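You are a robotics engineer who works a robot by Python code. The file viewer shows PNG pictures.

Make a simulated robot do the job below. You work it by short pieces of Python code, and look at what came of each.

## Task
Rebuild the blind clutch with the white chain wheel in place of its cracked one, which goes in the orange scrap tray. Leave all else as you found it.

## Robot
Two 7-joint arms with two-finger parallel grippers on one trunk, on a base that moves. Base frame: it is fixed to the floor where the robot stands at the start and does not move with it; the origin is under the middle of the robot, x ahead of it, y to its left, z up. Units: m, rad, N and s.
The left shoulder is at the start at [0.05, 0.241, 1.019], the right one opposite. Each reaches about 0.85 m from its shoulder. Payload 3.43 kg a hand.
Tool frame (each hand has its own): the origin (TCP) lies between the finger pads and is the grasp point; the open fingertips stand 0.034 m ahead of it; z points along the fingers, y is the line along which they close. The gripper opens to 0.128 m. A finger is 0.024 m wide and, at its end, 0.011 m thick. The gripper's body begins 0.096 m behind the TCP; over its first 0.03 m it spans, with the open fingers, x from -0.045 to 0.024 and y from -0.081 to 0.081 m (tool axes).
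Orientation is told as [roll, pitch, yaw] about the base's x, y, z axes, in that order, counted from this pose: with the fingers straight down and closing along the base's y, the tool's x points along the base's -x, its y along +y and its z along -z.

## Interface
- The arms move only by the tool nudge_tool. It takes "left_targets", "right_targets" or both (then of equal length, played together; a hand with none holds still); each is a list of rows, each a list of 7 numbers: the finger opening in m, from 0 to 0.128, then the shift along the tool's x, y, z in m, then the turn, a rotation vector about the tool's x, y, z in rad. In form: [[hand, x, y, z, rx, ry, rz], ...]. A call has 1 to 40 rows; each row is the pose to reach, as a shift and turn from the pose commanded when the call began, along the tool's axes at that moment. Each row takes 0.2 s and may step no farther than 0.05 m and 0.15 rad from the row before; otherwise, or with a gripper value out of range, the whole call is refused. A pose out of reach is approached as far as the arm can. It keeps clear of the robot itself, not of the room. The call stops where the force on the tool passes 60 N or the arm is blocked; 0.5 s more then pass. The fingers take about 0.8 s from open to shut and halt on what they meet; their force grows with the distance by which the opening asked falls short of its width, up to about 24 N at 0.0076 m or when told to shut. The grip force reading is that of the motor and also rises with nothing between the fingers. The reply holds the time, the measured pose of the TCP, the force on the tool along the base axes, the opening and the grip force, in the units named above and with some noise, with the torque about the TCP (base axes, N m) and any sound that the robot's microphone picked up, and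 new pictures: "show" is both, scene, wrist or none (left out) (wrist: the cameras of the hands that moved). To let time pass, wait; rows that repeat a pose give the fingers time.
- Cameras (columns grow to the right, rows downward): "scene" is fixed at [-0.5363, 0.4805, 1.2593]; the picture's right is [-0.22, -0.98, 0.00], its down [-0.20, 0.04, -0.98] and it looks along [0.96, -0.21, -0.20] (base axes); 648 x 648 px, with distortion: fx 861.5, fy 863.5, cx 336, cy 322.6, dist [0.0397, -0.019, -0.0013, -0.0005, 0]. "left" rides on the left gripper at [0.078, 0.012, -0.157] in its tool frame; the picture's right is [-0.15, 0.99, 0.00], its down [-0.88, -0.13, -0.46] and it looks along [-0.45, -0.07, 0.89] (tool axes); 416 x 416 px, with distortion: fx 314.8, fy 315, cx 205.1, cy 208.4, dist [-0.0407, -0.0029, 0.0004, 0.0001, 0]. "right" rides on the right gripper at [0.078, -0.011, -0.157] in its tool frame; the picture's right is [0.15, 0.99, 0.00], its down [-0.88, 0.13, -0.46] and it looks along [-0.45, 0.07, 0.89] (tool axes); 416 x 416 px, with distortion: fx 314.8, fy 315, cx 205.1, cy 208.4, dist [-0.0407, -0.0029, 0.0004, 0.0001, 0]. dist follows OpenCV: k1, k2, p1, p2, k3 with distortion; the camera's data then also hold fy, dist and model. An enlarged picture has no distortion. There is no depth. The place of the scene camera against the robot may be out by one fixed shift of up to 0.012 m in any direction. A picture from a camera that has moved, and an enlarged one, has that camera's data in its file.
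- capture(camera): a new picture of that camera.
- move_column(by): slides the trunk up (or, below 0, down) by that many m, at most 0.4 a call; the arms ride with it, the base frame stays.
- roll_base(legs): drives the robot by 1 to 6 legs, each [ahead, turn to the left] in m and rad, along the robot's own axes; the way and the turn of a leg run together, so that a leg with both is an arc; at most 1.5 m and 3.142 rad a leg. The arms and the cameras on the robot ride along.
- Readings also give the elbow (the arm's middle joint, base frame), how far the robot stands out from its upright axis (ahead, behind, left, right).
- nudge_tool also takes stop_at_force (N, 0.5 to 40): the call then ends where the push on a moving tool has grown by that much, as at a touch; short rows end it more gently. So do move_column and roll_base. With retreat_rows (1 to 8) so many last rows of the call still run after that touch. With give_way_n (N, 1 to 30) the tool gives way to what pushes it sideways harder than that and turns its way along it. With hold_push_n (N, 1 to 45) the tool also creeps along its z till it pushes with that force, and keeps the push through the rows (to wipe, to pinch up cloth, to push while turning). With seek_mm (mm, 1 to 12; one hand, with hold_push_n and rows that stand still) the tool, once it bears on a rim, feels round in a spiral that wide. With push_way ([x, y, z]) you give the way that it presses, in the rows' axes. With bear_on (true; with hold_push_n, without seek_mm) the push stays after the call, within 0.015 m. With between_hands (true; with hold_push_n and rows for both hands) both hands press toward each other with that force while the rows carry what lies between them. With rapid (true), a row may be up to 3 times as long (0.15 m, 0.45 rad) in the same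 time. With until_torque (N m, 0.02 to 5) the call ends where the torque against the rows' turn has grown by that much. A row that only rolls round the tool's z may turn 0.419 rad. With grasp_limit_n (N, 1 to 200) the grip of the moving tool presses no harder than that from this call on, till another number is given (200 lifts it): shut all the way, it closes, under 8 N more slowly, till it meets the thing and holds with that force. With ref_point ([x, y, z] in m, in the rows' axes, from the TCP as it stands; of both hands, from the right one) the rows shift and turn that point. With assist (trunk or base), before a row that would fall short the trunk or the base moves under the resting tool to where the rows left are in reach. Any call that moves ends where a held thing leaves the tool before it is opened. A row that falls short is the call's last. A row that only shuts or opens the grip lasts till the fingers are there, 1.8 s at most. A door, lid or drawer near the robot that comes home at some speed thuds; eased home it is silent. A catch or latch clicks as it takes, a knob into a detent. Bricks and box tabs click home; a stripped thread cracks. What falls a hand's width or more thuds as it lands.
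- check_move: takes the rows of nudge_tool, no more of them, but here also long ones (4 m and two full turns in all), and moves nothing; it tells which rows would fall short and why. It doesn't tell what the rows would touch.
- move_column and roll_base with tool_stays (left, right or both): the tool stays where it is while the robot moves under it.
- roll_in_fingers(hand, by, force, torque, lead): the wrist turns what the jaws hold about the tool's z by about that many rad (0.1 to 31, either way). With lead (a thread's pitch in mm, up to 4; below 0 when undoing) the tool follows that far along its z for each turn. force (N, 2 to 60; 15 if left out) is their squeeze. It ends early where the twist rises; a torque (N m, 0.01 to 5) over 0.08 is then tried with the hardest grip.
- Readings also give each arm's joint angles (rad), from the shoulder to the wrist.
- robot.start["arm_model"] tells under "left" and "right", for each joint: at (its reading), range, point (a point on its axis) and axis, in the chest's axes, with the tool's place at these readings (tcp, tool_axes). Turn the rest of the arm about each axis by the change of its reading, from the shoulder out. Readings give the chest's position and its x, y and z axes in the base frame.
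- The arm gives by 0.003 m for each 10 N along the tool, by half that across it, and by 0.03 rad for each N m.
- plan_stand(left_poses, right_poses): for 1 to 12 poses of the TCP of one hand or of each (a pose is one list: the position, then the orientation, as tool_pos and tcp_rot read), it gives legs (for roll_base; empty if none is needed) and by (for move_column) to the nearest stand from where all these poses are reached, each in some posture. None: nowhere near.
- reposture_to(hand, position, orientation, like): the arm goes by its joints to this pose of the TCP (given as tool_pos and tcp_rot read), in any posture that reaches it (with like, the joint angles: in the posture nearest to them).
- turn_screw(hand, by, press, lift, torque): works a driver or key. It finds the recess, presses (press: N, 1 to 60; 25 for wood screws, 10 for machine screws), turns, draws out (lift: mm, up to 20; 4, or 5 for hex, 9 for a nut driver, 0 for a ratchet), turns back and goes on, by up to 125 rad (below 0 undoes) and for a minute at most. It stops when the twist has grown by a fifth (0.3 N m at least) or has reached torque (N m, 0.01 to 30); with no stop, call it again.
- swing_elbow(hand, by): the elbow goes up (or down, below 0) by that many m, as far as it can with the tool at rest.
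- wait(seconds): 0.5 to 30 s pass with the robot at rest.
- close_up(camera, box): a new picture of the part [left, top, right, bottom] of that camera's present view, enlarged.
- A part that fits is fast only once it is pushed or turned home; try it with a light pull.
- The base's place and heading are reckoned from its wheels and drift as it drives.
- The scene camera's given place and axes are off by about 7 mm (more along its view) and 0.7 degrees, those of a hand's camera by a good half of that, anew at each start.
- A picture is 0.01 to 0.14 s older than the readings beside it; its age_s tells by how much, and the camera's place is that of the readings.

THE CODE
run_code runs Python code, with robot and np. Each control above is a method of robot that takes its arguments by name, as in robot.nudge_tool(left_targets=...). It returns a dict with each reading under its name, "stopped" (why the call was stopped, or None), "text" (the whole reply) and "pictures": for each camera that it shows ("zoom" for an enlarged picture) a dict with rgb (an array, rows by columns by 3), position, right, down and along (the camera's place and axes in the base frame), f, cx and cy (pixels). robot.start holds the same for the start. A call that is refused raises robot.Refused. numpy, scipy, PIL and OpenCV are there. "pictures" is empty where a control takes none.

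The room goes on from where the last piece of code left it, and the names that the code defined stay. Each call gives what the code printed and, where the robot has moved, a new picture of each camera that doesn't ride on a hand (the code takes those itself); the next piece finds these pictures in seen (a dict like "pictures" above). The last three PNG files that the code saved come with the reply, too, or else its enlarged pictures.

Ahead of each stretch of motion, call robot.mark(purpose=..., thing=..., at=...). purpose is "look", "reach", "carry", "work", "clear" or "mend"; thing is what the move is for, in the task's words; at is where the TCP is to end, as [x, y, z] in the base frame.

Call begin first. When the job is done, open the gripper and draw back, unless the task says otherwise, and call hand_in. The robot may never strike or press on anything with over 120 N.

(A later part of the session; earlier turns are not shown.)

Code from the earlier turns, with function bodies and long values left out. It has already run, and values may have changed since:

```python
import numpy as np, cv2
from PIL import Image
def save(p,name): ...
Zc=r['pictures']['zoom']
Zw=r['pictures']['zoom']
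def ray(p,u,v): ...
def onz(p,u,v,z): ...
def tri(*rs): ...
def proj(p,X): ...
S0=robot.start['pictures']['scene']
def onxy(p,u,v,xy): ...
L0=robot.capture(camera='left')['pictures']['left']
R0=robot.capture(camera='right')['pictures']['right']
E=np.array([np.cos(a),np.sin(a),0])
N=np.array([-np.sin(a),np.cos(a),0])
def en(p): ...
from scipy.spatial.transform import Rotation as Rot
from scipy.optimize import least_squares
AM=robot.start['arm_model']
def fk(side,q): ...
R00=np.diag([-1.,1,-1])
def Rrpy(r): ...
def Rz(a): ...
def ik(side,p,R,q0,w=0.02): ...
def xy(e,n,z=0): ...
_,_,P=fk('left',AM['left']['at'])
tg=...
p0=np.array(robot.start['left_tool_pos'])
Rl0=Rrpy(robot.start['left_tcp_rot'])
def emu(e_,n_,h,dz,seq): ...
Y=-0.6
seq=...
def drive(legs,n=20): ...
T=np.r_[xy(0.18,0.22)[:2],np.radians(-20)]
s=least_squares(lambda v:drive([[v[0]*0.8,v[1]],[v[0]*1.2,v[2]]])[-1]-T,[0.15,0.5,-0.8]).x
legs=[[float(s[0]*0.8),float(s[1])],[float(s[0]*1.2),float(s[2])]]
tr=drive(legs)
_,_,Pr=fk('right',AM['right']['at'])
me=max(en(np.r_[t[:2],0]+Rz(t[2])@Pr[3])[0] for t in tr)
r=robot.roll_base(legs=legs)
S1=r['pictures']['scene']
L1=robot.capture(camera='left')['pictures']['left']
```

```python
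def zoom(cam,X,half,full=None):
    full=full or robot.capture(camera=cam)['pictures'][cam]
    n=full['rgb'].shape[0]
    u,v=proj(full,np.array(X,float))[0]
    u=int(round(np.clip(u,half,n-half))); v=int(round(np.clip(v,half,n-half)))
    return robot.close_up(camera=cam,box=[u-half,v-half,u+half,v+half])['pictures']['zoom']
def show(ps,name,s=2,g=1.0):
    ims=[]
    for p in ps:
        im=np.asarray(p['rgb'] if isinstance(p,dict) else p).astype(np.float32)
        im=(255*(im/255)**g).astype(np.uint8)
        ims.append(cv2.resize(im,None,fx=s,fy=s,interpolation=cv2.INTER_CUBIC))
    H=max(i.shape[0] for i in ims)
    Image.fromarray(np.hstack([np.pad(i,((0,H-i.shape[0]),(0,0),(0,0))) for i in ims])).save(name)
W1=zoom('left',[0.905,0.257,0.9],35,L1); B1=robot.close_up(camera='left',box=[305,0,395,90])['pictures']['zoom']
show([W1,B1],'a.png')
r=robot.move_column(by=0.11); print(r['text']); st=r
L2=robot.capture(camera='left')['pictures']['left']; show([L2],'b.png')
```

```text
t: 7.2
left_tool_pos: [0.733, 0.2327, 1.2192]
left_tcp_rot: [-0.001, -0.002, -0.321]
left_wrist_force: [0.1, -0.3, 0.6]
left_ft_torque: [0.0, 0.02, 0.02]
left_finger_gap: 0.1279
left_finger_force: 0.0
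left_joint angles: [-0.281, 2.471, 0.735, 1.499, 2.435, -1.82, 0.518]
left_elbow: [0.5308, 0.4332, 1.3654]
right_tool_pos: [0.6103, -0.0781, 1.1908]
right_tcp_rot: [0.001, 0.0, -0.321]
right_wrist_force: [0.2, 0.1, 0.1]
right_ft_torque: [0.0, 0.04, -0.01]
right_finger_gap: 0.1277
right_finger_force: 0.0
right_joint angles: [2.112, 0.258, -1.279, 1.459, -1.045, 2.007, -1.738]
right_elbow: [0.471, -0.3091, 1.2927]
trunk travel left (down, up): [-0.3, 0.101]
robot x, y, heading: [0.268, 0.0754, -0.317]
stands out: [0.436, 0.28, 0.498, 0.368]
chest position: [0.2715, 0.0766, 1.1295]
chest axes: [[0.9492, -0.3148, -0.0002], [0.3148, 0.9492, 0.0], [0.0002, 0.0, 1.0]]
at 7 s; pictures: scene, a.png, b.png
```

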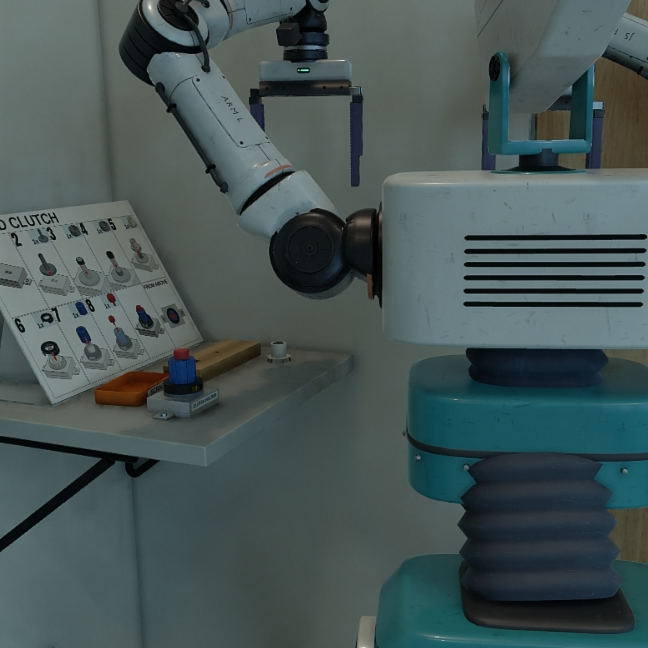

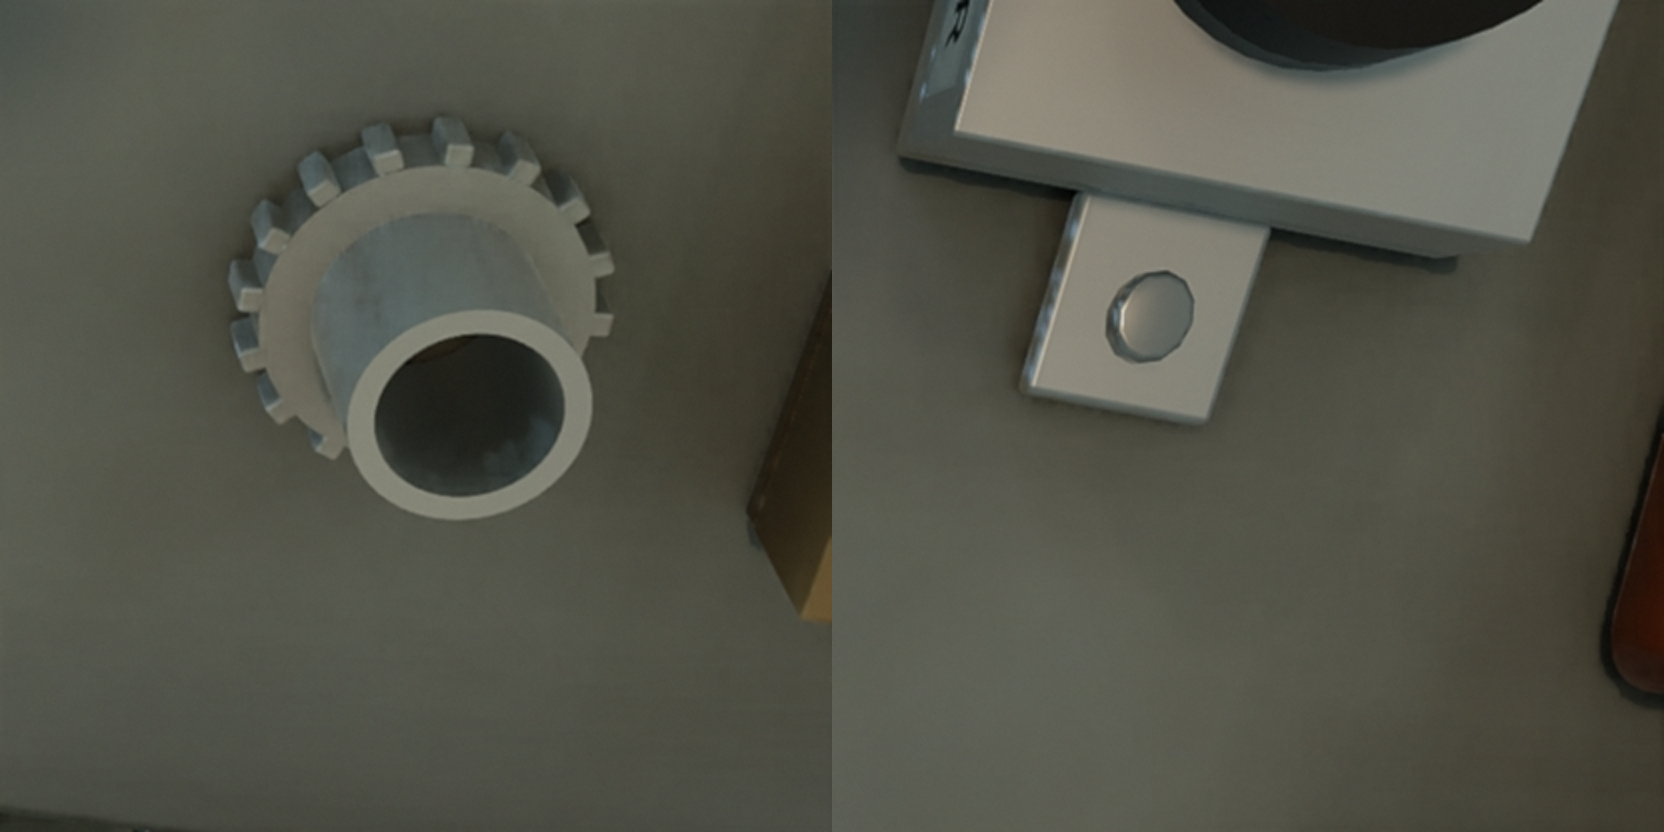

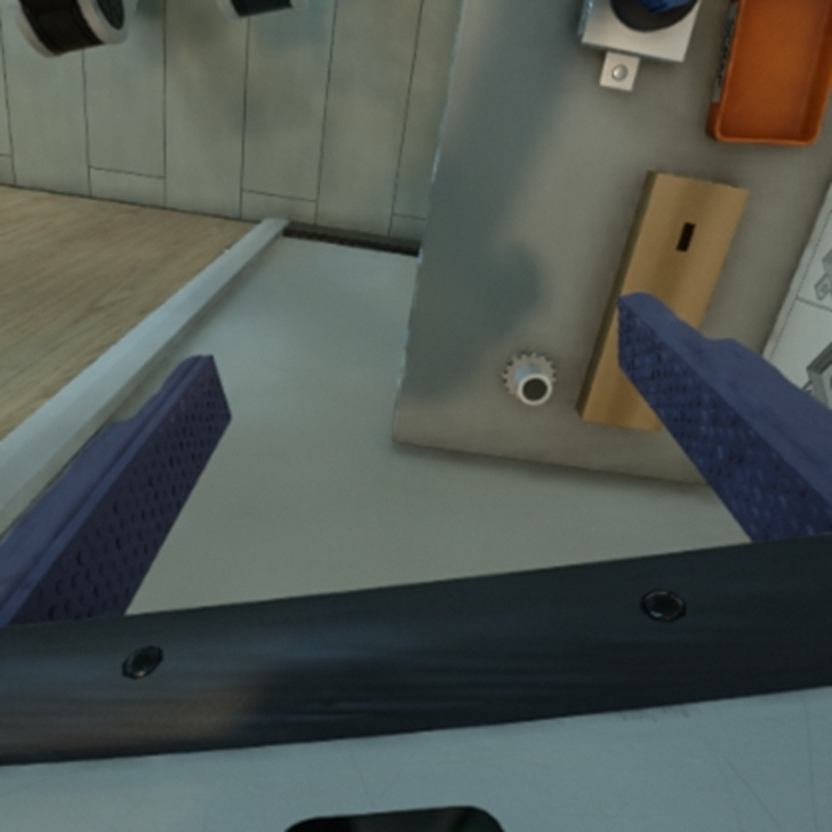

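```python
FA=robot.close_up(camera='left',box=[65,160,135,230])['pictures']['zoom']; FB=robot.close_up(camera='left',box=[295,135,365,205])['pictures']['zoom']
show([FA,FB],'a.png',g=0.7)
W2=zoom('left',[0.905,0.257,0.9],35,L2); B2=robot.close_up(camera='left',box=[283,0,353,70])['pictures']['zoom']
show([W2,B2],'b.png')
for p in (W1,B1,L1,FA,FB,W2,B2,L2): print(p['position'],p['along'],p['right'],p['f'],p['cx'],p['cy'])
```

```text
[0.6642 0.2685 1.2674] [ 0.4076 -0.2059 -0.8896] [ 0.4498  0.8932 -0.0006] 1854.7 -217.6 85.8
[0.6642 0.2685 1.2674] [ 0.4076 -0.2059 -0.8896] [ 0.4498  0.8932 -0.0006] 1350.4 -431.9 928.9
[0.6642 0.2685 1.2674] [ 0.4076 -0.2059 -0.8896] [ 0.4498  0.8932 -0.0006] 314.8 205.1 208.4
[0.6638 0.2674 1.3762] [ 0.4065 -0.204  -0.8905] [ 0.4486  0.8937 -0.    ] 1839.2 826.5 286.9
[0.6638 0.2674 1.3762] [ 0.4065 -0.204  -0.8905] [ 0.4486  0.8937 -0.    ] 1821.8 -521.9 433.1
[0.6638 0.2674 1.3762] [ 0.4065 -0.204  -0.8905] [ 0.4486  0.8937 -0.    ] 1859.2 -141.3 281.7
[0.6638 0.2674 1.3762] [ 0.4065 -0.204  -0.8905] [ 0.4486  0.8937 -0.    ] 1747.4 -434.0 1192.6
[0.6638 0.2674 1.3762] [ 0.4065 -0.204  -0.8905] [ 0.4486  0.8937 -0.    ] 314.8 205.1 208.4
at 7 s; pictures: a.png, b.png
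```

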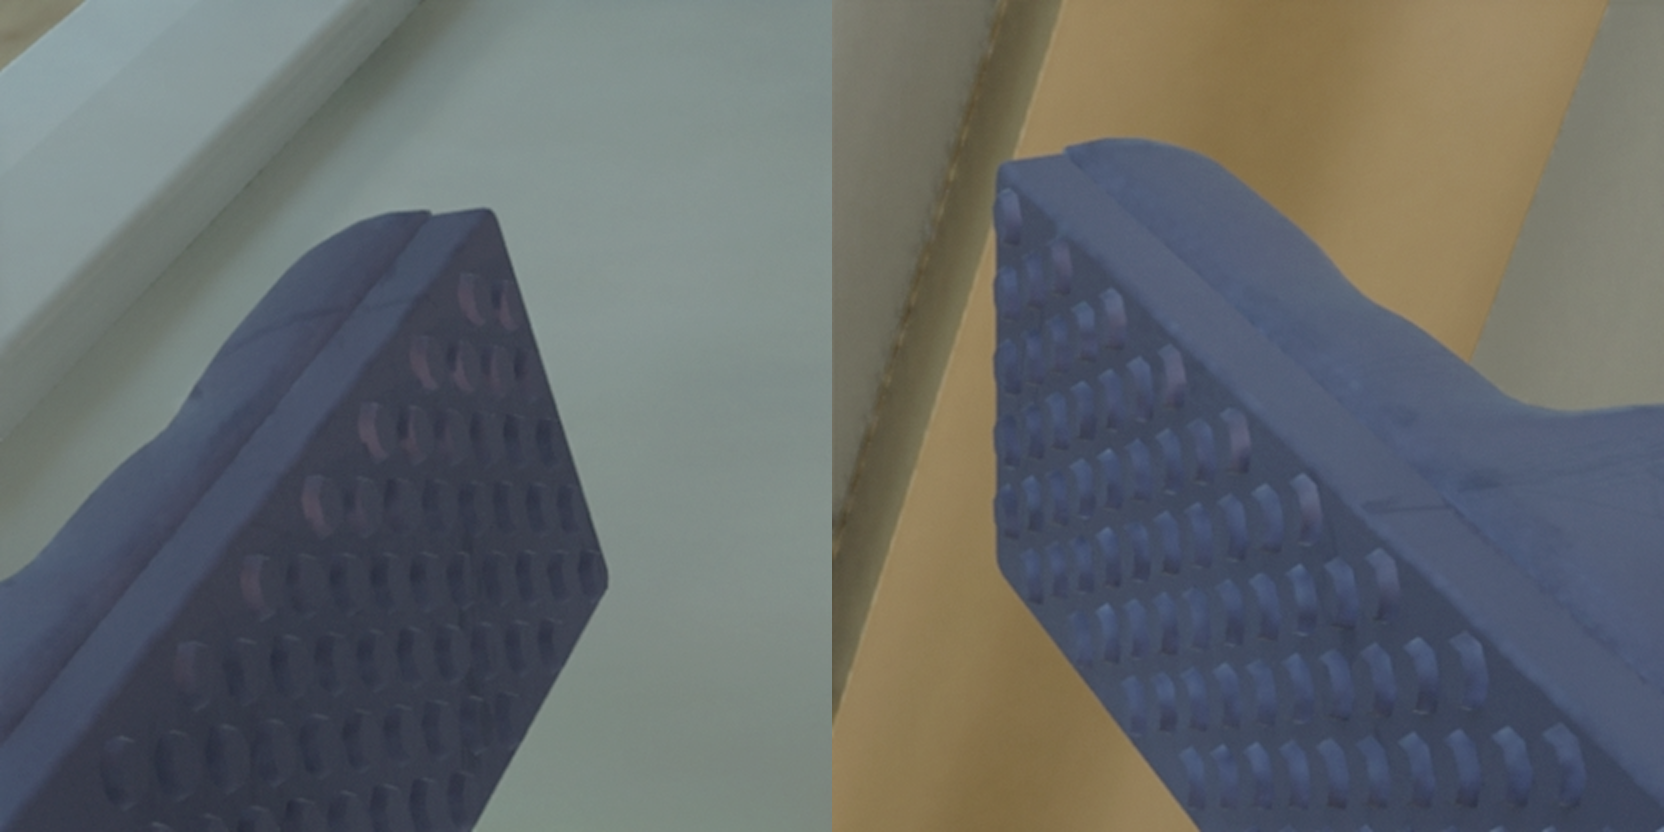

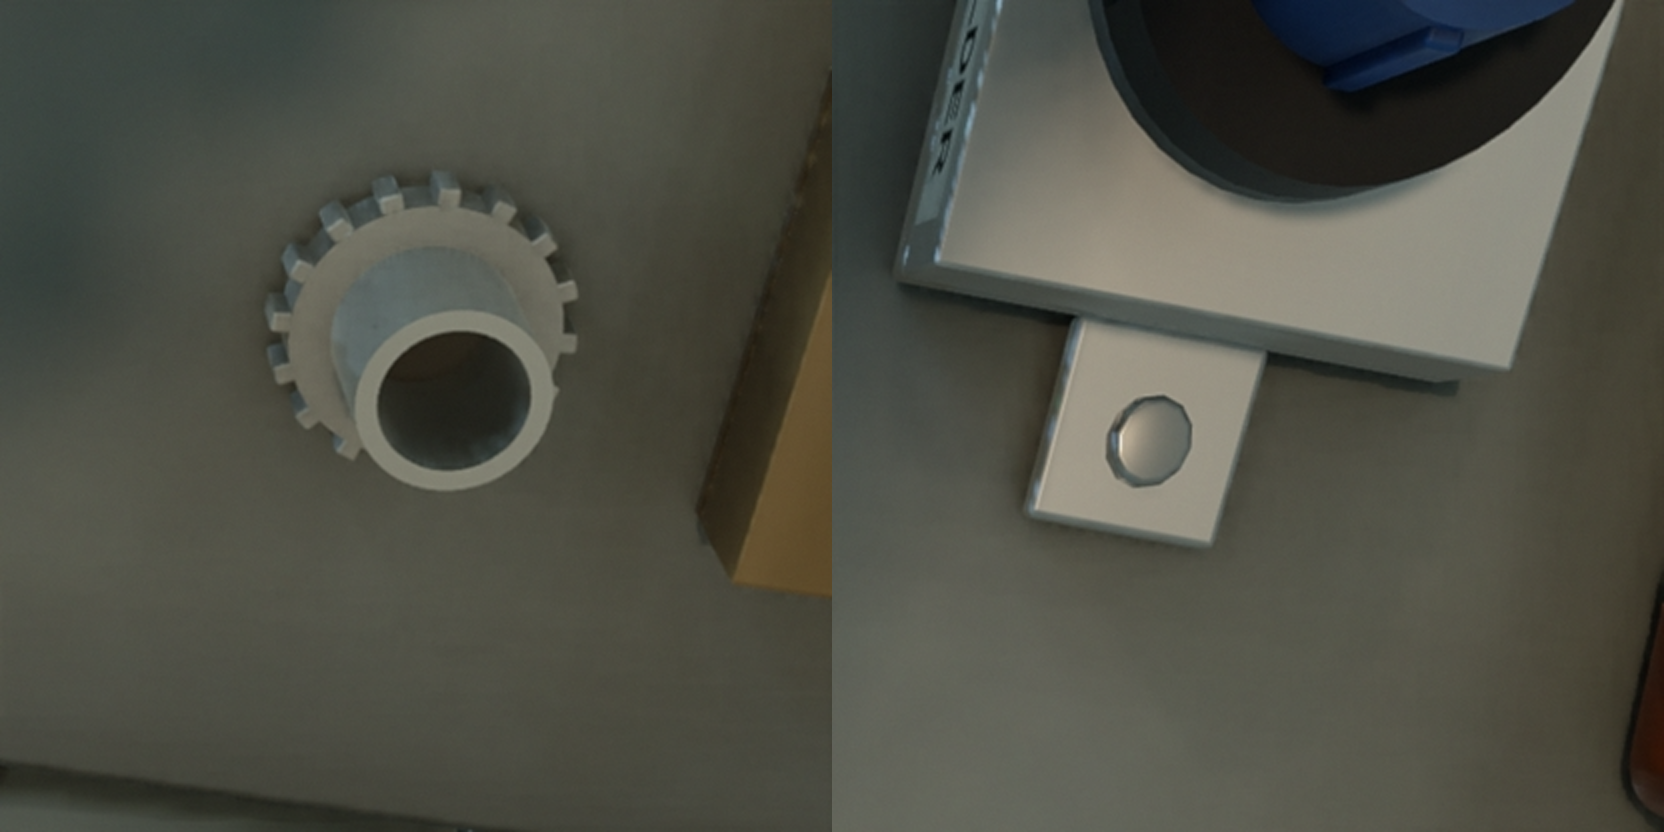

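```python
def camR(p): return np.array([p['right'],p['down'],p['along']],float).T
for p,s_ in ((L0,robot.start),(L2,st)):
    Rt=Rrpy(s_['left_tcp_rot']); print(Rt.T@(p['position']-np.array(s_['left_tool_pos']))); print((Rt.T@camR(p)).T)
Rt=Rrpy(st['left_tcp_rot']); pt=np.array(st['left_tool_pos'])
obs=[(FA,493/2,207/2,[0.012,-0.064,0.034]),(FA,611/2,581/2,[-0.012,-0.064,0.034]),(FB,(999-832)/2,162/2,[0.012,0.064,0.034]),(FB,(998-832)/2,568/2,[-0.012,0.064,0.034])]
for p,u,v,X in obs:
    o,d=ray(p,u,v); o=Rt.T@(o-pt); d=Rt.T@d; print(o+d*(0.034-o[2])/d[2],X)
print('wheel top',tri(ray(W1,470/2,414/2),ray(W2,454/2,400/2)), tri(ray(W1,470/2,414/2),ray(Zw,530,258)),onz(W1,235,207,0.925),onz(W2,227,200,0.925))
print('bolt',tri(ray(B1,(1155-832)/2,316/2),ray(B2,(1153-832)/2,440/2)),onz(B1,(1155-832)/2,316/2,0.8975),onz(B2,(1153-832)/2,440/2,0.8975))
print('holder top',onz(B1,(957-832)/2,132/2,0.912),onz(B1,(1530-832)/2,242/2,0.912),onz(B2,(940-832)/2,260/2,0.912),onz(B2,(1510-832)/2,368/2,0.912))
print('block',[onz(L2,u/2,v/2,0.9145) for u,v in [(657,173),(748,189),(582,419),(660,432),(686,237)]])
print('tray',[onz(L2,u/2,v/2,0.911) for u,v in [(712,139),(818,145)]])
print('edge',[onz(L2,u/2,v/2,0.891) for u,v in [(463,0),(392,438),(708,483)]])
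```

```text
[ 0.0777  0.0131 -0.1557]
[[-0.1485  0.989   0.0017]
 [-0.8797 -0.1313 -0.4571]
 [-0.4518 -0.0692  0.8893]]
[ 0.0763  0.0109 -0.1572]
[[-0.1437  0.9896 -0.0007]
 [-0.8822 -0.1284 -0.453 ]
 [-0.4483 -0.0644  0.8915]]
[ 0.012  -0.0633  0.034 ] [0.012, -0.064, 0.034]
[-0.0115 -0.0631  0.034 ] [-0.012, -0.064, 0.034]
[0.0127 0.0674 0.034 ] [0.012, 0.064, 0.034]
[-0.011   0.0675  0.034 ] [-0.012, 0.064, 0.034]
wheel top (array([0.8954, 0.2627, 0.9182]), [0.0001, 0.0001]) (array([0.89  , 0.2619, 0.926 ]), [0.0011, 0.0011]) [0.8909 0.2629 0.925 ] [0.892  0.2627 0.925 ]
bolt (array([0.713 , 0.4031, 0.8944]), [0.0003, 0.0003]) [0.7129 0.4019 0.8975] [0.7124 0.4023 0.8975]
holder top [0.6836 0.3818 0.912 ] [0.7229 0.4365 0.912 ] [0.6828 0.3822 0.912 ] [0.7224 0.4373 0.912 ]
block [array([0.7815, 0.4003, 0.9145]), array([0.8202, 0.4558, 0.9145]), array([0.9401, 0.2878, 0.9145]), array([0.9814, 0.3426, 0.9145]), array([0.8334, 0.4063, 0.9145])]
tray [array([0.7776, 0.4425, 0.911 ]), array([0.8137, 0.5095, 0.911 ])]
edge [array([0.6263, 0.325 , 0.891 ]), array([0.8968, 0.1325, 0.891 ]), array([1.07  , 0.3714, 0.891 ])]
at 7 s; pictures: none, as the robot has not moved
```

```python
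from scipy.spatial.transform import Slerp
cmd={'p':np.array([0.7335,0.2330,1.2195]),'R':Rrpy([-0.0005,-0.001,-0.320]),'g':0.128}
LOG=[]
def rows_for(ps,Rs,gs):
    return [[float(np.clip(g,0,0.128))]+[float(x) for x in cmd['R'].T@(p-cmd['p'])]+[float(x) for x in Rot.from_matrix(cmd['R'].T@R).as_rotvec()] for p,R,g in zip(ps,Rs,gs)]
def plan(wps,R=None,g=None,step=0.04,blend=0.03,nmin=2,gwin=(0,0.7),rwin=(0,1)):
    P=[cmd['p']]+[np.array(w,float) for w in wps]
    pts=[P[0]]
    for i in range(1,len(P)-1):
        a,b,c=P[i-1],P[i],P[i+1]; la=np.linalg.norm(a-b); lc=np.linalg.norm(c-b)
        d=min(blend,la/2,lc/2); A=b+(a-b)/la*d; C=b+(c-b)/lc*d
        pts+= [(1-t)**2*A+2*t*(1-t)*b+t*t*C for t in np.linspace(0,1,10)]
    pts=np.array(pts+[P[-1]]); s=np.r_[0,np.cumsum(np.linalg.norm(np.diff(pts,axis=0),axis=1))]
    R=cmd['R'] if R is None else R; g=cmd['g'] if g is None else g
    rv=Rot.from_matrix(cmd['R'].T@R).as_rotvec()
    n=max(nmin,int(np.ceil(1.25*s[-1]/step)),int(np.ceil(1.25*np.linalg.norm(rv)/0.13/(rwin[1]-rwin[0]))))
    t=np.arange(1,n+1)/n; u=0.5*t+0.5*(3*t*t-2*t**3)
    ps=np.stack([np.interp(u*s[-1],s,pts[:,k]) for k in range(3)],1)
    w=lambda win:np.clip((u-win[0])/(win[1]-win[0]),0,1)
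    Rs=[cmd['R']@Rot.from_rotvec(rv*x).as_matrix() for x in w(rwin)]
    gs=[g if x>=gwin[0] else cmd['g'] for x in u]
    return list(ps),Rs,gs
def brief(r):
    print('t',r['t'],'pos',r['left_tool_pos'],'rot',r['left_tcp_rot'],'F',r['left_wrist_force'],'T',r['left_ft_torque'],'gap',r['left_finger_gap'],r['left_finger_force'],'stop',r['stopped'])
    known=('t:','left_','right_','trunk travel','robot x','stands out','chest')
    ex=[l for l in r['text'].split('\n') if not l.startswith(known)]
    if ex: print('  >>',ex)
def send(ps,Rs,gs,**kw):
    global st
    r=robot.nudge_tool(left_targets=rows_for(ps,Rs,gs),**kw); st=r
    cmd.update(p=np.array(ps[-1]),R=Rs[-1],g=gs[-1])
    if r['stopped'] or 'hold_push_n' in kw or 'give_way_n' in kw:
        cmd['p']=np.array(r['left_tool_pos'],float)
    LOG.append((dict(cmd),r)); brief(r); return r
def go(wps,R=None,g=None,check=True,kw={},**k):
    pl=plan(wps,R,g,**k)
    if check:
        c=robot.check_move(left_targets=rows_for(*pl))
        if 'every row is in reach' not in c['text']: raise RuntimeError(c['text'])
    return send(*pl,**kw)
RY=Rrpy([0,0,0.45])
robot.mark(purpose='reach',thing='red pin of the blind clutch',at=[0.668,0.432,1.0])
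r=go([[0.668,0.432,1.10],[0.668,0.432,1.045]],RY,0.05,step=0.045)
print(r['left_joint angles'],r['left_elbow'],r['chest position'])
L3=robot.capture(camera='left')['pictures']['left']; C3=zoom('left',[0.668,0.432,0.95],55,L3)
S3=zoom('scene',[0.667,0.433,0.97],54)
show([L3,C3],'a.png',g=0.8); show([S3],'b.png',s=1.5,g=0.8)
```

```text
t 9.6 pos [0.6659, 0.4292, 1.0453] rot [-0.002, -0.002, 0.452] F [-0.1, 0.2, -0.9] T [0.0, 0.02, 0.04] gap 0.0501 0.1 stop None
  >> ["left joints allow a turn about the tool's z of: [4.189, -2.269]"]
[0.679, 2.114, -0.449, 2.091, 2.079, -1.607, 1.009] [0.4044, 0.572, 1.2603] [0.2721, 0.0769, 1.1282]
at 10 s; pictures: scene, a.png, b.png
```

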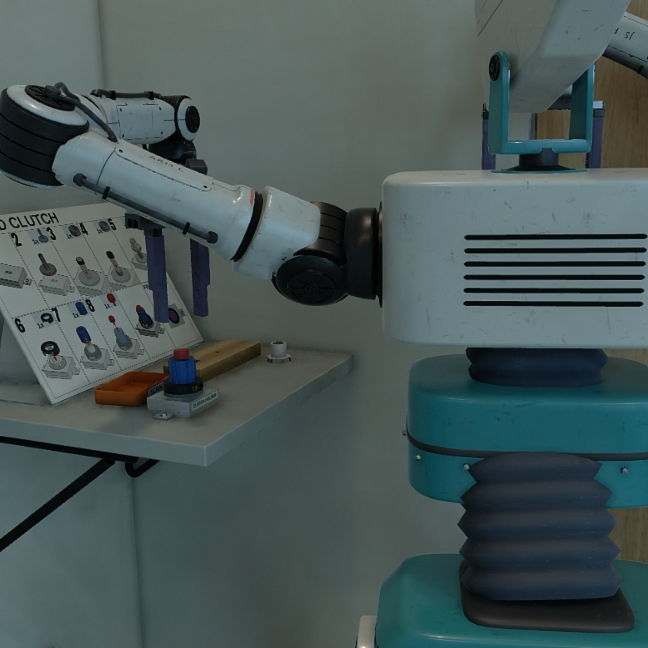

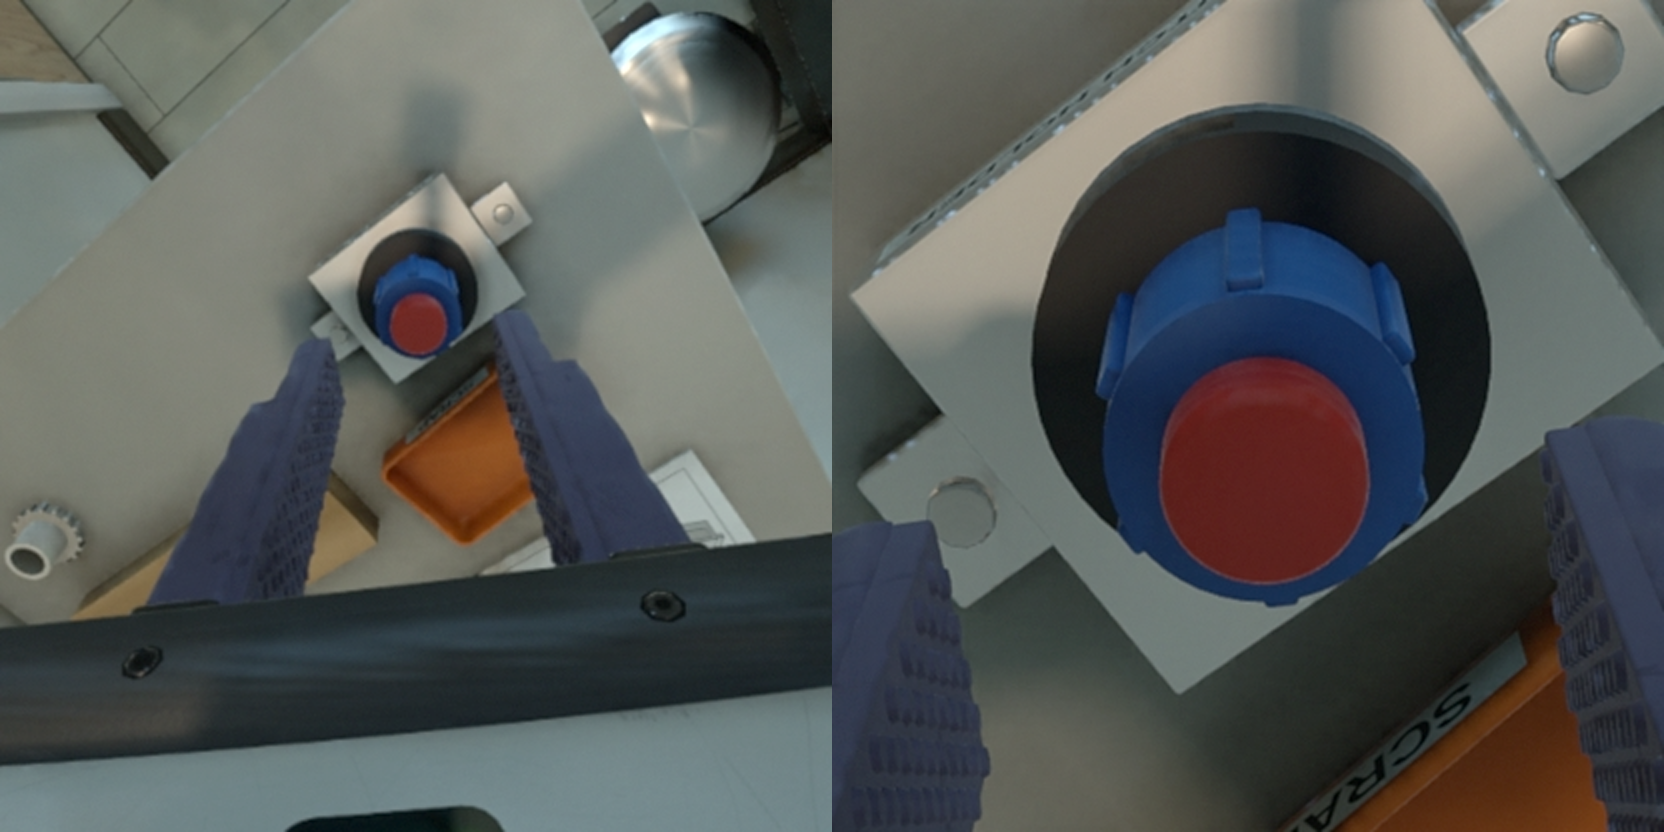

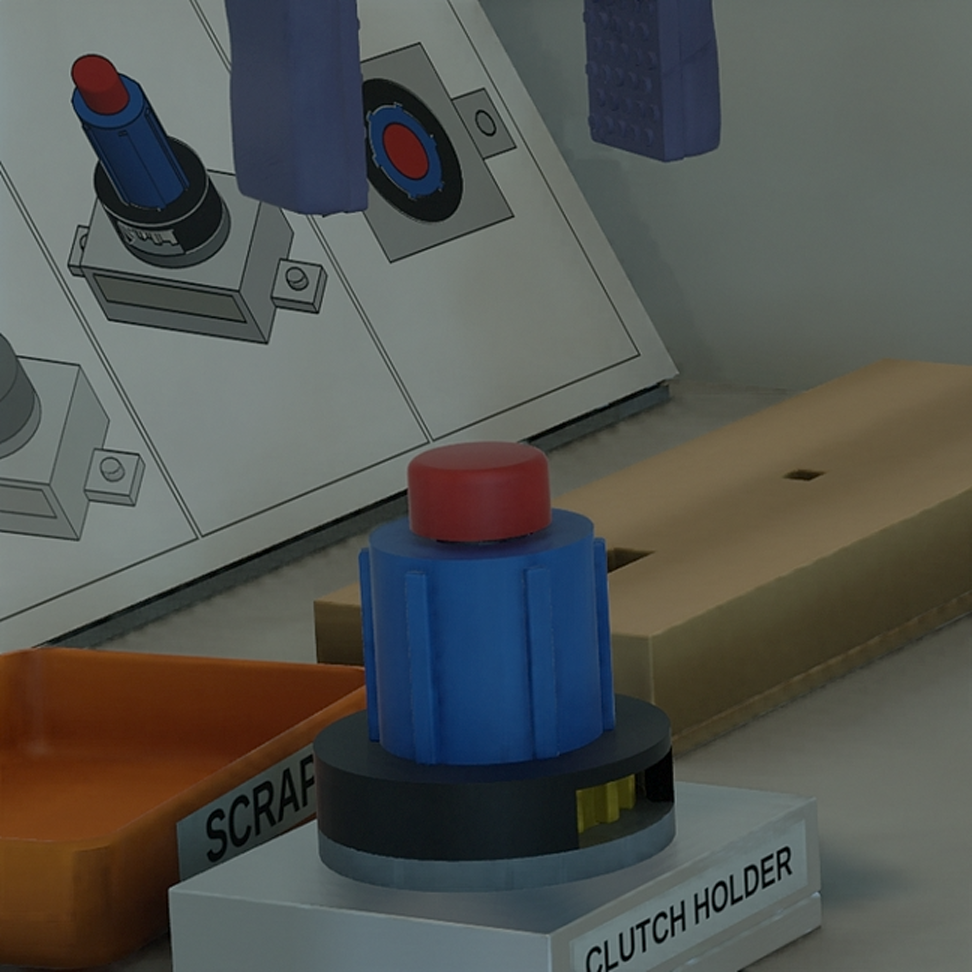

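```python
W3=zoom('left',[0.891,0.263,0.915],35,L3); H3=robot.close_up(camera='left',box=[200,82,272,154])['pictures']['zoom']
show([W3,H3],'a.png')
st3=st
def fkpose(r):
    p,R,_=fk('left',np.array(r['left_joint angles'])); C=np.array(r['chest axes']).T
    return np.array(r['chest position'])+C@p, C@R
print(fkpose(st3)[0],st3['left_tool_pos'])
Rt=Rrpy(st3['left_tcp_rot']); print(Rt.T@(L3['position']-np.array(st3['left_tool_pos']))); print((Rt.T@camR(L3)).T)
Rt=Rrpy([-0.001,-0.002,-0.321]); print(Rt.T@(L1['position']-np.array([0.7339,0.2332,1.1098]))); print((Rt.T@camR(L1)).T)
print(robot.capture(camera='left').keys())
```

```text
[0.6674 0.4292 1.0443] [0.6659, 0.4292, 1.0453]
[ 0.0764  0.0119 -0.1576]
[[-0.1447  0.9895 -0.0008]
 [-0.8803 -0.129  -0.4566]
 [-0.4518 -0.0654  0.8897]]
[ 0.077   0.0113 -0.1578]
[[-0.145   0.9895 -0.0001]
 [-0.8813 -0.1291 -0.4547]
 [-0.45   -0.0659  0.8906]]
dict_keys(['stopped', 'text', 'taken', 'pictures'])
at 10 s; pictures: a.png
```

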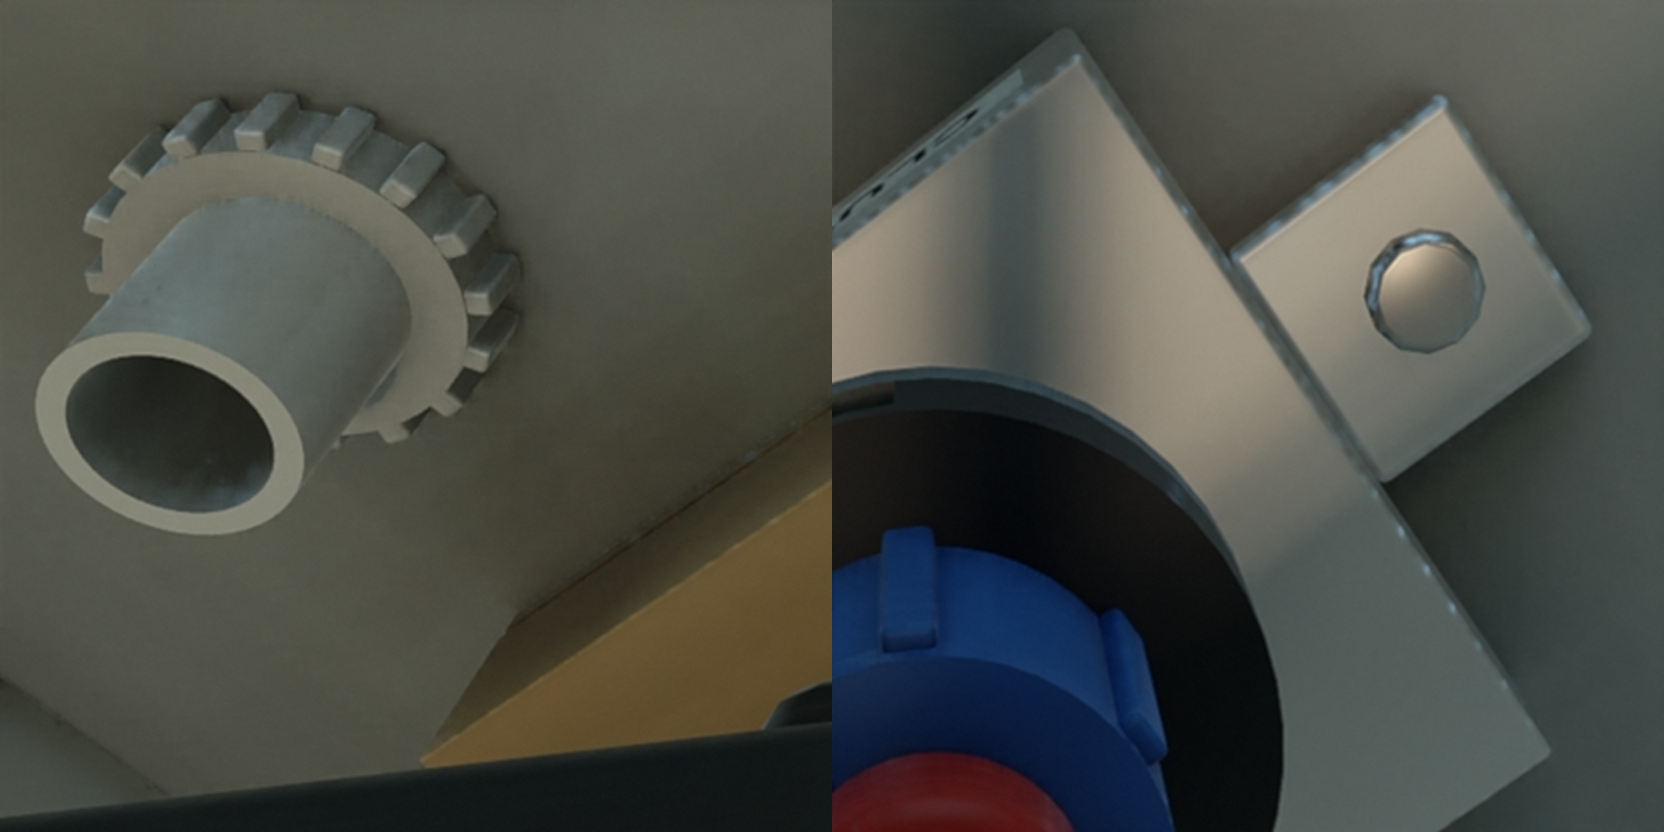

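```python
def ortho(M):
    U,_,V=np.linalg.svd(M); return U@V
c0=np.array([0.0772,0.0118,-0.157]); Rc0=ortho(np.array([[-0.1455,0.9894,0],[-0.8809,-0.1295,-0.4553],[-0.4505,-0.0662,0.8903]]).T)
def toolpose(p):
    R=ortho(camR(p))@Rc0.T; return np.array(p['position'])-R@c0,R
def a_(u,v): return (u/2-0.25,v/2-0.25)
def b_(u,v): return ((u-832)/2-0.25,v/2-0.25)
def s_(u,v): return (u/1.5-0.17,v/1.5-0.17)
views={'1':L1,'2':L2,'3':L3}
OB=[('1',W1,'wheel',a_(470,414)),('2',W2,'wheel',a_(454,400)),('3',W3,'wheel',a_(170,433)),
('1',B1,'bB',b_(1155,316)),('2',B2,'bB',b_(1153,440)),('3',C3,'bB',b_(961,515)),('3',H3,'bA',b_(1427,296)),
('1',B1,'hFF',b_(957,133)),('2',B2,'hFF',b_(938,261)),('3',C3,'hFF',b_(851,293)),
('1',B1,'hBF',b_(1530,242)),('2',B2,'hBF',b_(1510,368)),('3',C3,'hBF',b_(1179,694)),
('3',H3,'hFN',b_(1079,56)),('3',H3,'hBN',b_(1550,752)),('3',C3,'pin',b_(1265,482)),
('3',W3,'blk',a_(422,764)),('2',W2,'blk',a_(735,581)),('1',W1,'blk',a_(802,616)),
('s',Zw,'blk',(423,252)),('s',Zw,'wheel',(530,258)),('s',Zc,'bA',(199,499)),('s',S3,'pin',s_(478,459)),('s',S3,'hFF',s_(817,799)),('s',S3,'hFN',s_(551,935)),('s',S3,'hBN',s_(169,888))]
FO=[(FA,a_(493,207),(1,-1,0.128)),(FA,a_(611,581),(-1,-1,0.128)),(FB,b_(999,162),(1,1,0.128)),(FB,b_(998,568),(-1,1,0.128)),(C3,b_(932,520),(1,-1,0.05)),(C3,b_(1546,431),(1,1,0.05))]
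SF=[('3',S3,s_(667,162),(1,-1,0.05)),('3',S3,s_(592,139),(-1,-1,0.05)),('3',S3,s_(367,210),(1,1,0.05))]
def pin_(p,c): return np.array([p['f']*c[0]/c[2]+p['cx'],p['f']*c[1]/c[2]+p['cy']])
SR=ortho(camR(S0)); SP=np.array(S0['position'])
def solve(verbose=True):
    global CAL,PT
    names=sorted({o[2] for o in OB}); vs=sorted(views)
    def unpack(x):
        d={'c':c0+x[:3],'Rc':Rot.from_rotvec(x[3:6]).as_matrix()@Rc0,'sp':SP+x[6:9],'sR':Rot.from_rotvec(x[9:12]).as_matrix()@SR,'pad':x[12],'hw':0.012+x[13]}
        k=14
        for v in vs:
            p,R=toolpose(views[v]); d[v]=(p+x[k:k+3],Rot.from_rotvec(x[k+3:k+6]).as_matrix()@R); k+=6
        d['pts']={n:x[k+3*i:k+3*i+3] for i,n in enumerate(names)}; return d
    def fp(d,t): return np.array([t[0]*d['hw'],t[1]*(t[2]/2+d['pad']),0.034])
    def f(x):
        d=unpack(x); res=[]
        for v,p,n,uv in OB:
            X=d['pts'][n]
            c=d['sR'].T@(X-d['sp']) if v=='s' else d['Rc'].T@(d[v][1].T@(X-d[v][0])-d['c'])
            res+=list(pin_(p,c)-uv)
        for p,uv,t in FO: res+=list((pin_(p,d['Rc'].T@(fp(d,t)-d['c']))-uv)/1.5)
        for v,p,uv,t in SF: res+=list((pin_(p,d['sR'].T@(d[v][0]+d[v][1]@fp(d,t)-d['sp']))-uv)/1.5)
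        res+=list(x[:3]/0.003)+list(x[3:6]/0.005)+list(x[6:9]/0.015)+list(x[9:12]/0.015)+[(x[12]-0.0003)/0.0005,x[13]/0.0005]
        for i in range(len(vs)): res+=list(x[14+6*i:17+6*i]/0.0005)+list(x[17+6*i:20+6*i]/0.001)
        hz=np.array([d['pts'][n][2] for n in('hFF','hBF','hFN','hBN')]); res+=list((hz-hz.mean())/0.0002)
        res.append((d['pts']['bA'][2]-d['pts']['bB'][2])/0.0002)
        return np.array(res)
    x0=np.r_[np.zeros(14+6*len(vs)),np.tile([0.7,0.4,0.91],len(names))]
    s=least_squares(f,x0,x_scale=0.001); CAL=unpack(s.x); PT=CAL['pts']
    sd=np.sqrt(np.diag(np.linalg.pinv(s.jac.T@s.jac)))
    if verbose:
        print('rms',np.sqrt(np.mean(s.fun**2)),'cal',s.x[:14],'\nsd',sd[:14]); print('views',s.x[14:14+6*len(vs)].reshape(-1,6))
        k=14+6*len(vs)
        for i,n in enumerate(names): print(n,PT[n],sd[k+3*i:k+3*i+3])
solve()
print('holder centre',np.mean([PT[n] for n in('hFF','hBF','hFN','hBN')],0), 'tool',toolpose(L3)[0],Rot.from_matrix(toolpose(L3)[1]@R00).as_euler('xyz'))
def fix(p):
    q=dict(p)
    if np.linalg.norm(np.array(p['position'])-SP)<1e-3: P,R=CAL['sp'],CAL['sR']
    else:
        t,Rt=toolpose(p); P=t+Rt@CAL['c']; R=Rt@CAL['Rc']
    q.update(position=P,right=R[:,0],down=R[:,1],along=R[:,2]); return q
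for n,u,v in [('pin top',307,120),('drum top',309,168),('ring top',316,305),('ring bot',319,358),('disc bot',319,378)]:print(n,onxy(fix(Zc),u,v,PT['pin'][:2]))
print('hole',onz(fix(Zw),164,310,PT['blk'][2]),'shelf',onxy(fix(Zc),361,526,PT['hFN'][:2]))
```

```text
rms 0.41938061184838415 cal [-0.0019 -0.0024  0.0007  0.0002  0.0026  0.0031  0.0029 -0.0037 -0.0071
  0.0176  0.0008 -0.0017  0.001  -0.0002] 
sd [0.0006 0.0005 0.0005 0.0019 0.0027 0.0014 0.0061 0.0029 0.0041 0.0025
 0.0034 0.0023 0.0002 0.0001]
views [[-0.0005 -0.      0.     -0.      0.0002  0.0007]
 [ 0.0003  0.0001  0.0001  0.0001 -0.0003 -0.0004]
 [ 0.0002 -0.     -0.0001 -0.0003  0.0001 -0.0002]]
bA [0.63   0.4632 0.888 ] [0.0006 0.0006 0.0009]
bB [0.7139 0.4022 0.888 ] [0.0007 0.0005 0.0009]
blk [0.946  0.2843 0.905 ] [0.0013 0.0006 0.0013]
hBF [0.7243 0.4376 0.9029] [0.0007 0.0006 0.0008]
hBN [0.6602 0.4841 0.903 ] [0.0006 0.0006 0.0008]
hFF [0.6837 0.3816 0.9028] [0.0006 0.0005 0.0008]
hFN [0.6195 0.4279 0.9029] [0.0006 0.0005 0.0008]
pin [0.6713 0.4326 0.9656] [0.0005 0.0005 0.0006]
wheel [0.8978 0.2594 0.9123] [0.0011 0.0006 0.0011]
holder centre [0.6719 0.4328 0.9029] tool [0.6667 0.4299 1.046 ] [-0.0015 -0.0035  0.4528]
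pin top [0.6713 0.4326 0.9656]
drum top [0.6713 0.4328 0.954 ]
ring top [0.6713 0.4329 0.9205]
ring bot [0.6713 0.4329 0.9074]
disc bot [0.6714 0.4332 0.9025]
hole [0.8958 0.3646 0.905 ] shelf [0.6195 0.4275 0.8817]
at 10 s; pictures: none, as the robot has not moved
```

```python
def here():
    global LF
    LF=robot.capture(camera='left')['pictures']['left']
    p,R=toolpose(LF); p2,R2=fkpose(st); p3=np.array(st['left_tool_pos']); R3=Rrpy(st['left_tcp_rot'])
    e=lambda R:Rot.from_matrix(R@R00).as_euler('xyz')
    print('cam',p,e(R),'| fk',p2,'| read',p3,'| cmd',cmd['p'],e(cmd['R']))
    return p,R
cmd['p']=np.array([0.6667,0.4297,1.0458]); cmd['R']=Rrpy([-0.0017,-0.003,0.4525])
AX=np.array([0.6714,0.4327])
robot.mark(purpose='reach',thing='red pin of the blind clutch',at=[0.6714,0.4327,0.990])
r=go([[*AX,1.02],[*AX,0.9902]],RY,0.038,step=0.02)
here(); st4=st; L4=LF
C4=zoom('left',[*AX,0.96],50,LF); S4=zoom('scene',[0.667,0.433,0.96],54)
show([C4,cv2.resize(S4['rgb'],(416,416),interpolation=cv2.INTER_AREA)],'a.png',g=0.8)
```

```text
t 10.9 pos [0.6712, 0.4332, 0.9891] rot [0.001, 0.004, 0.445] F [-0.3, 0.4, 0.2] T [-0.04, 0.01, 0.0] gap 0.0381 0.1 stop None
  >> ["left joints allow a turn about the tool's z of: [4.014, -2.269]"]
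cam [0.6706 0.4337 0.9903] [0.0016 0.0049 0.4452] | fk [0.6725 0.4333 0.9881] | read [0.6712 0.4332 0.9891] | cmd [0.6714 0.4327 0.9902] [0.   0.   0.45]
at 11 s; pictures: scene, a.png
```

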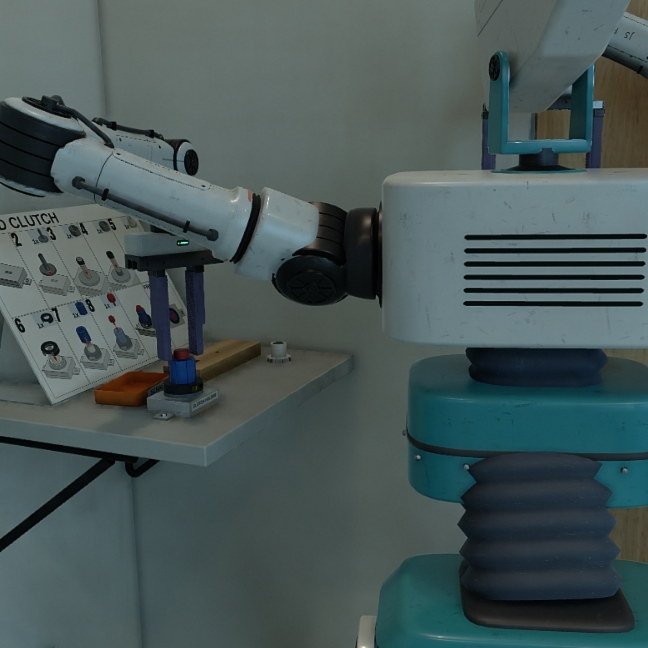

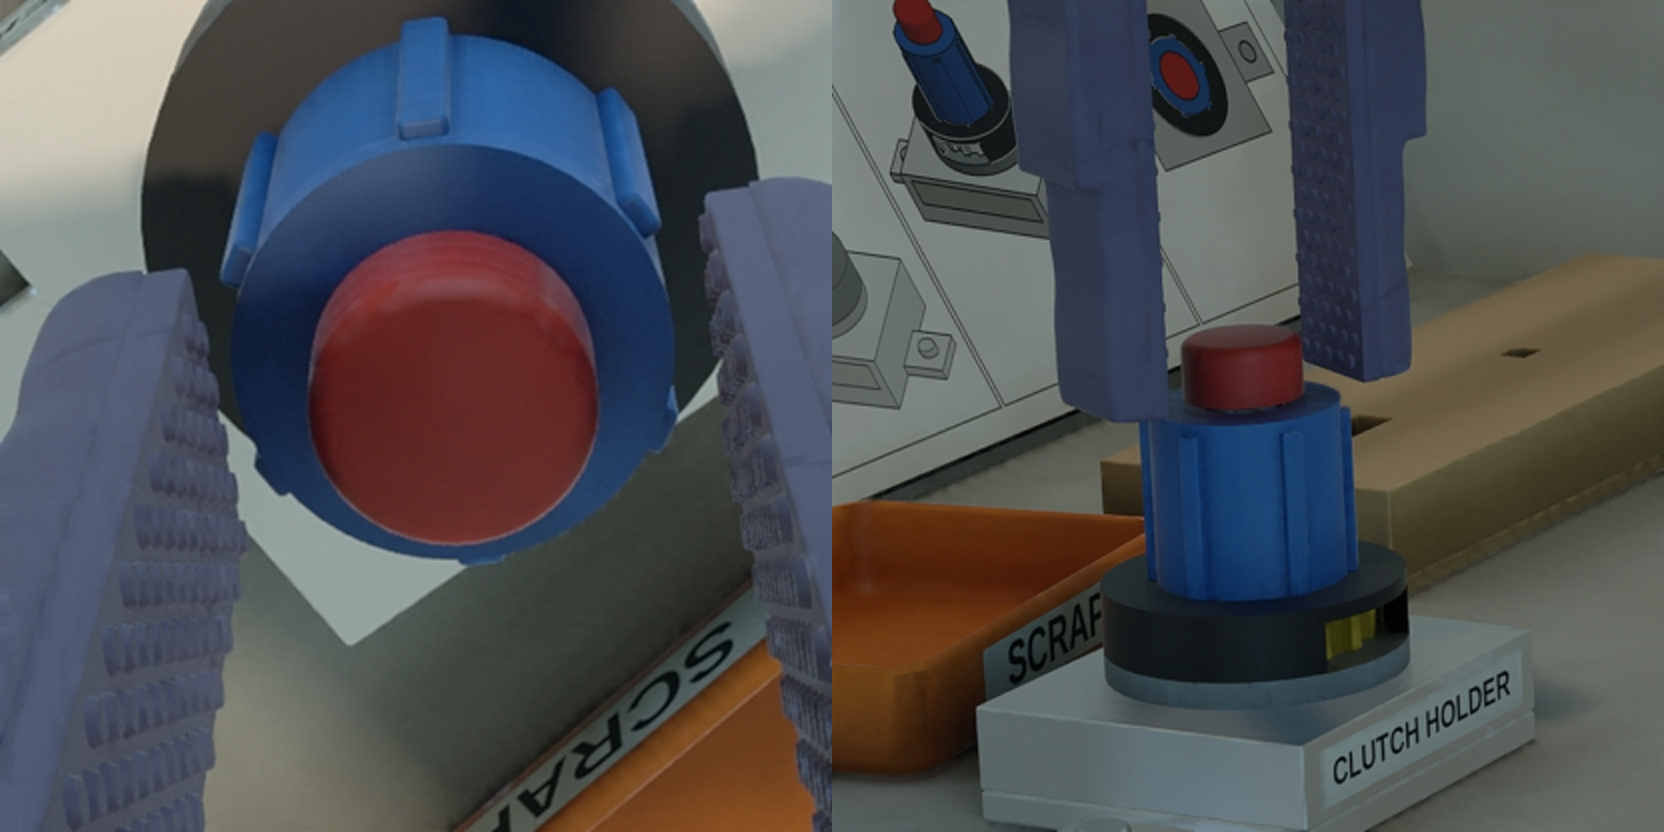

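```python
def intool(p):
    q=dict(p); R=CAL['Rc']; q.update(position=CAL['c'],right=R[:,0],down=R[:,1],along=R[:,2]); return q
print(onz(fix(C4),*a_(454,412),0.9650), onz(fix(C4),*a_(351,646),0.9029),PT['hBF'])
off=onz(intool(C4),*a_(454,412),0.9903-0.9650); print('in tool',off)
def grip(g,dp=(0,0,0),**kw): return send([cmd['p']+np.array(dp)],[cmd['R']],[g],**kw)
robot.mark(purpose='work',thing='red pin: pull it out of the clutch',at=[0.6714,0.4327,1.04])
d=cmd['R']@np.array([0,off[1]*0.8,0])
send([cmd['p']+d]*1+[cmd['p']+d]*3,[cmd['R']]*4,[0.027,0,0,0])
here(); C5=zoom('left',[*AX,0.96],50,LF); pinGrip=toolpose(LF); pinCmd=cmd['p'].copy()
```

```text
[0.6704 0.4325 0.965 ] [0.7232 0.4377 0.9029] [0.7243 0.4376 0.9029]
in tool [ 0.0005 -0.001   0.0253]
t 12.5 pos [0.6733, 0.4331, 0.9906] rot [-0.001, 0.004, 0.445] F [0.3, -0.8, 0.3] T [-0.01, -0.05, -0.03] gap 0.0207 24.2 stop None
  >> ["left joints allow a turn about the tool's z of: [4.014, -2.269]"]
cam [0.6713 0.4339 0.99  ] [0.     0.0052 0.4454] | fk [0.6739 0.4332 0.9885] | read [0.6733 0.4331 0.9906] | cmd [0.6718 0.432  0.9902] [0.   0.   0.45]
at 13 s; pictures: scene, 060_zoom.png
```

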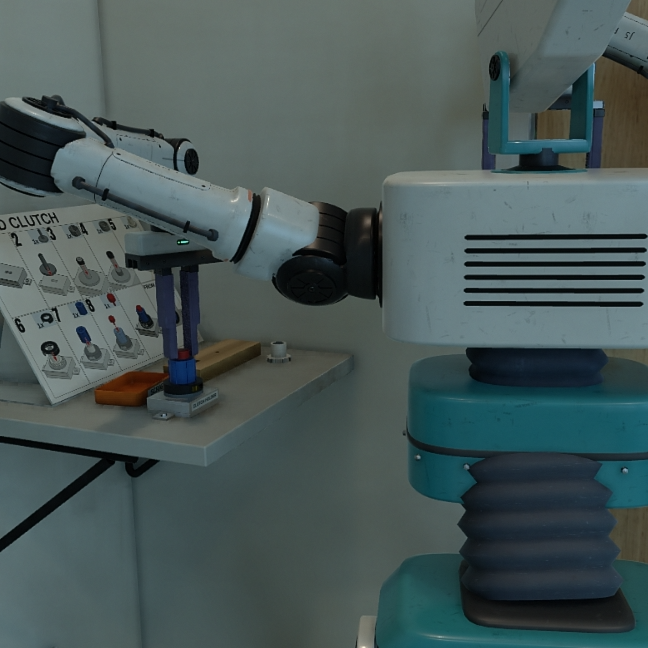

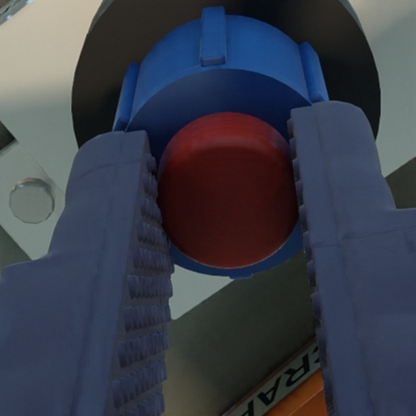

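```python
def look(X,hl=50,hs=54,name='a.png',Xs=None,g=0.8):
    p=here(); C=zoom('left',X,hl,fix(LF)); S=zoom('scene',X if Xs is None else Xs,hs,fix(S0))
    show([cv2.resize(C['rgb'],(832,832),interpolation=cv2.INTER_CUBIC),cv2.resize(S['rgb'],(832,832),interpolation=cv2.INTER_CUBIC)],name,s=1,g=g); return C,S
def sb(u,v): return ((u-832+0.5)*648/832-0.5,(v+0.5)*648/832-0.5)
UP=np.array([0,0,1.])
r=go([cmd['p']+UP*0.007],step=0.003,kw=dict(stop_at_force=25))
C6,S6=look([*AX,0.955])
```

```text
t 13.6 pos [0.6731, 0.4334, 0.9956] rot [-0.003, 0.006, 0.448] F [-1.4, -2.5, -2.1] T [-0.09, 0.02, 0.0] gap 0.0207 23.9 stop None
  >> ["left joints allow a turn about the tool's z of: [4.014, -2.269]"]
cam [0.6728 0.4342 0.995 ] [-0.0008  0.0082  0.4466] | fk [0.6738 0.4329 0.9944] | read [0.6731 0.4334 0.9956] | cmd [0.6718 0.432  0.9972] [0.   0.   0.45]
at 14 s; pictures: scene, a.png
```

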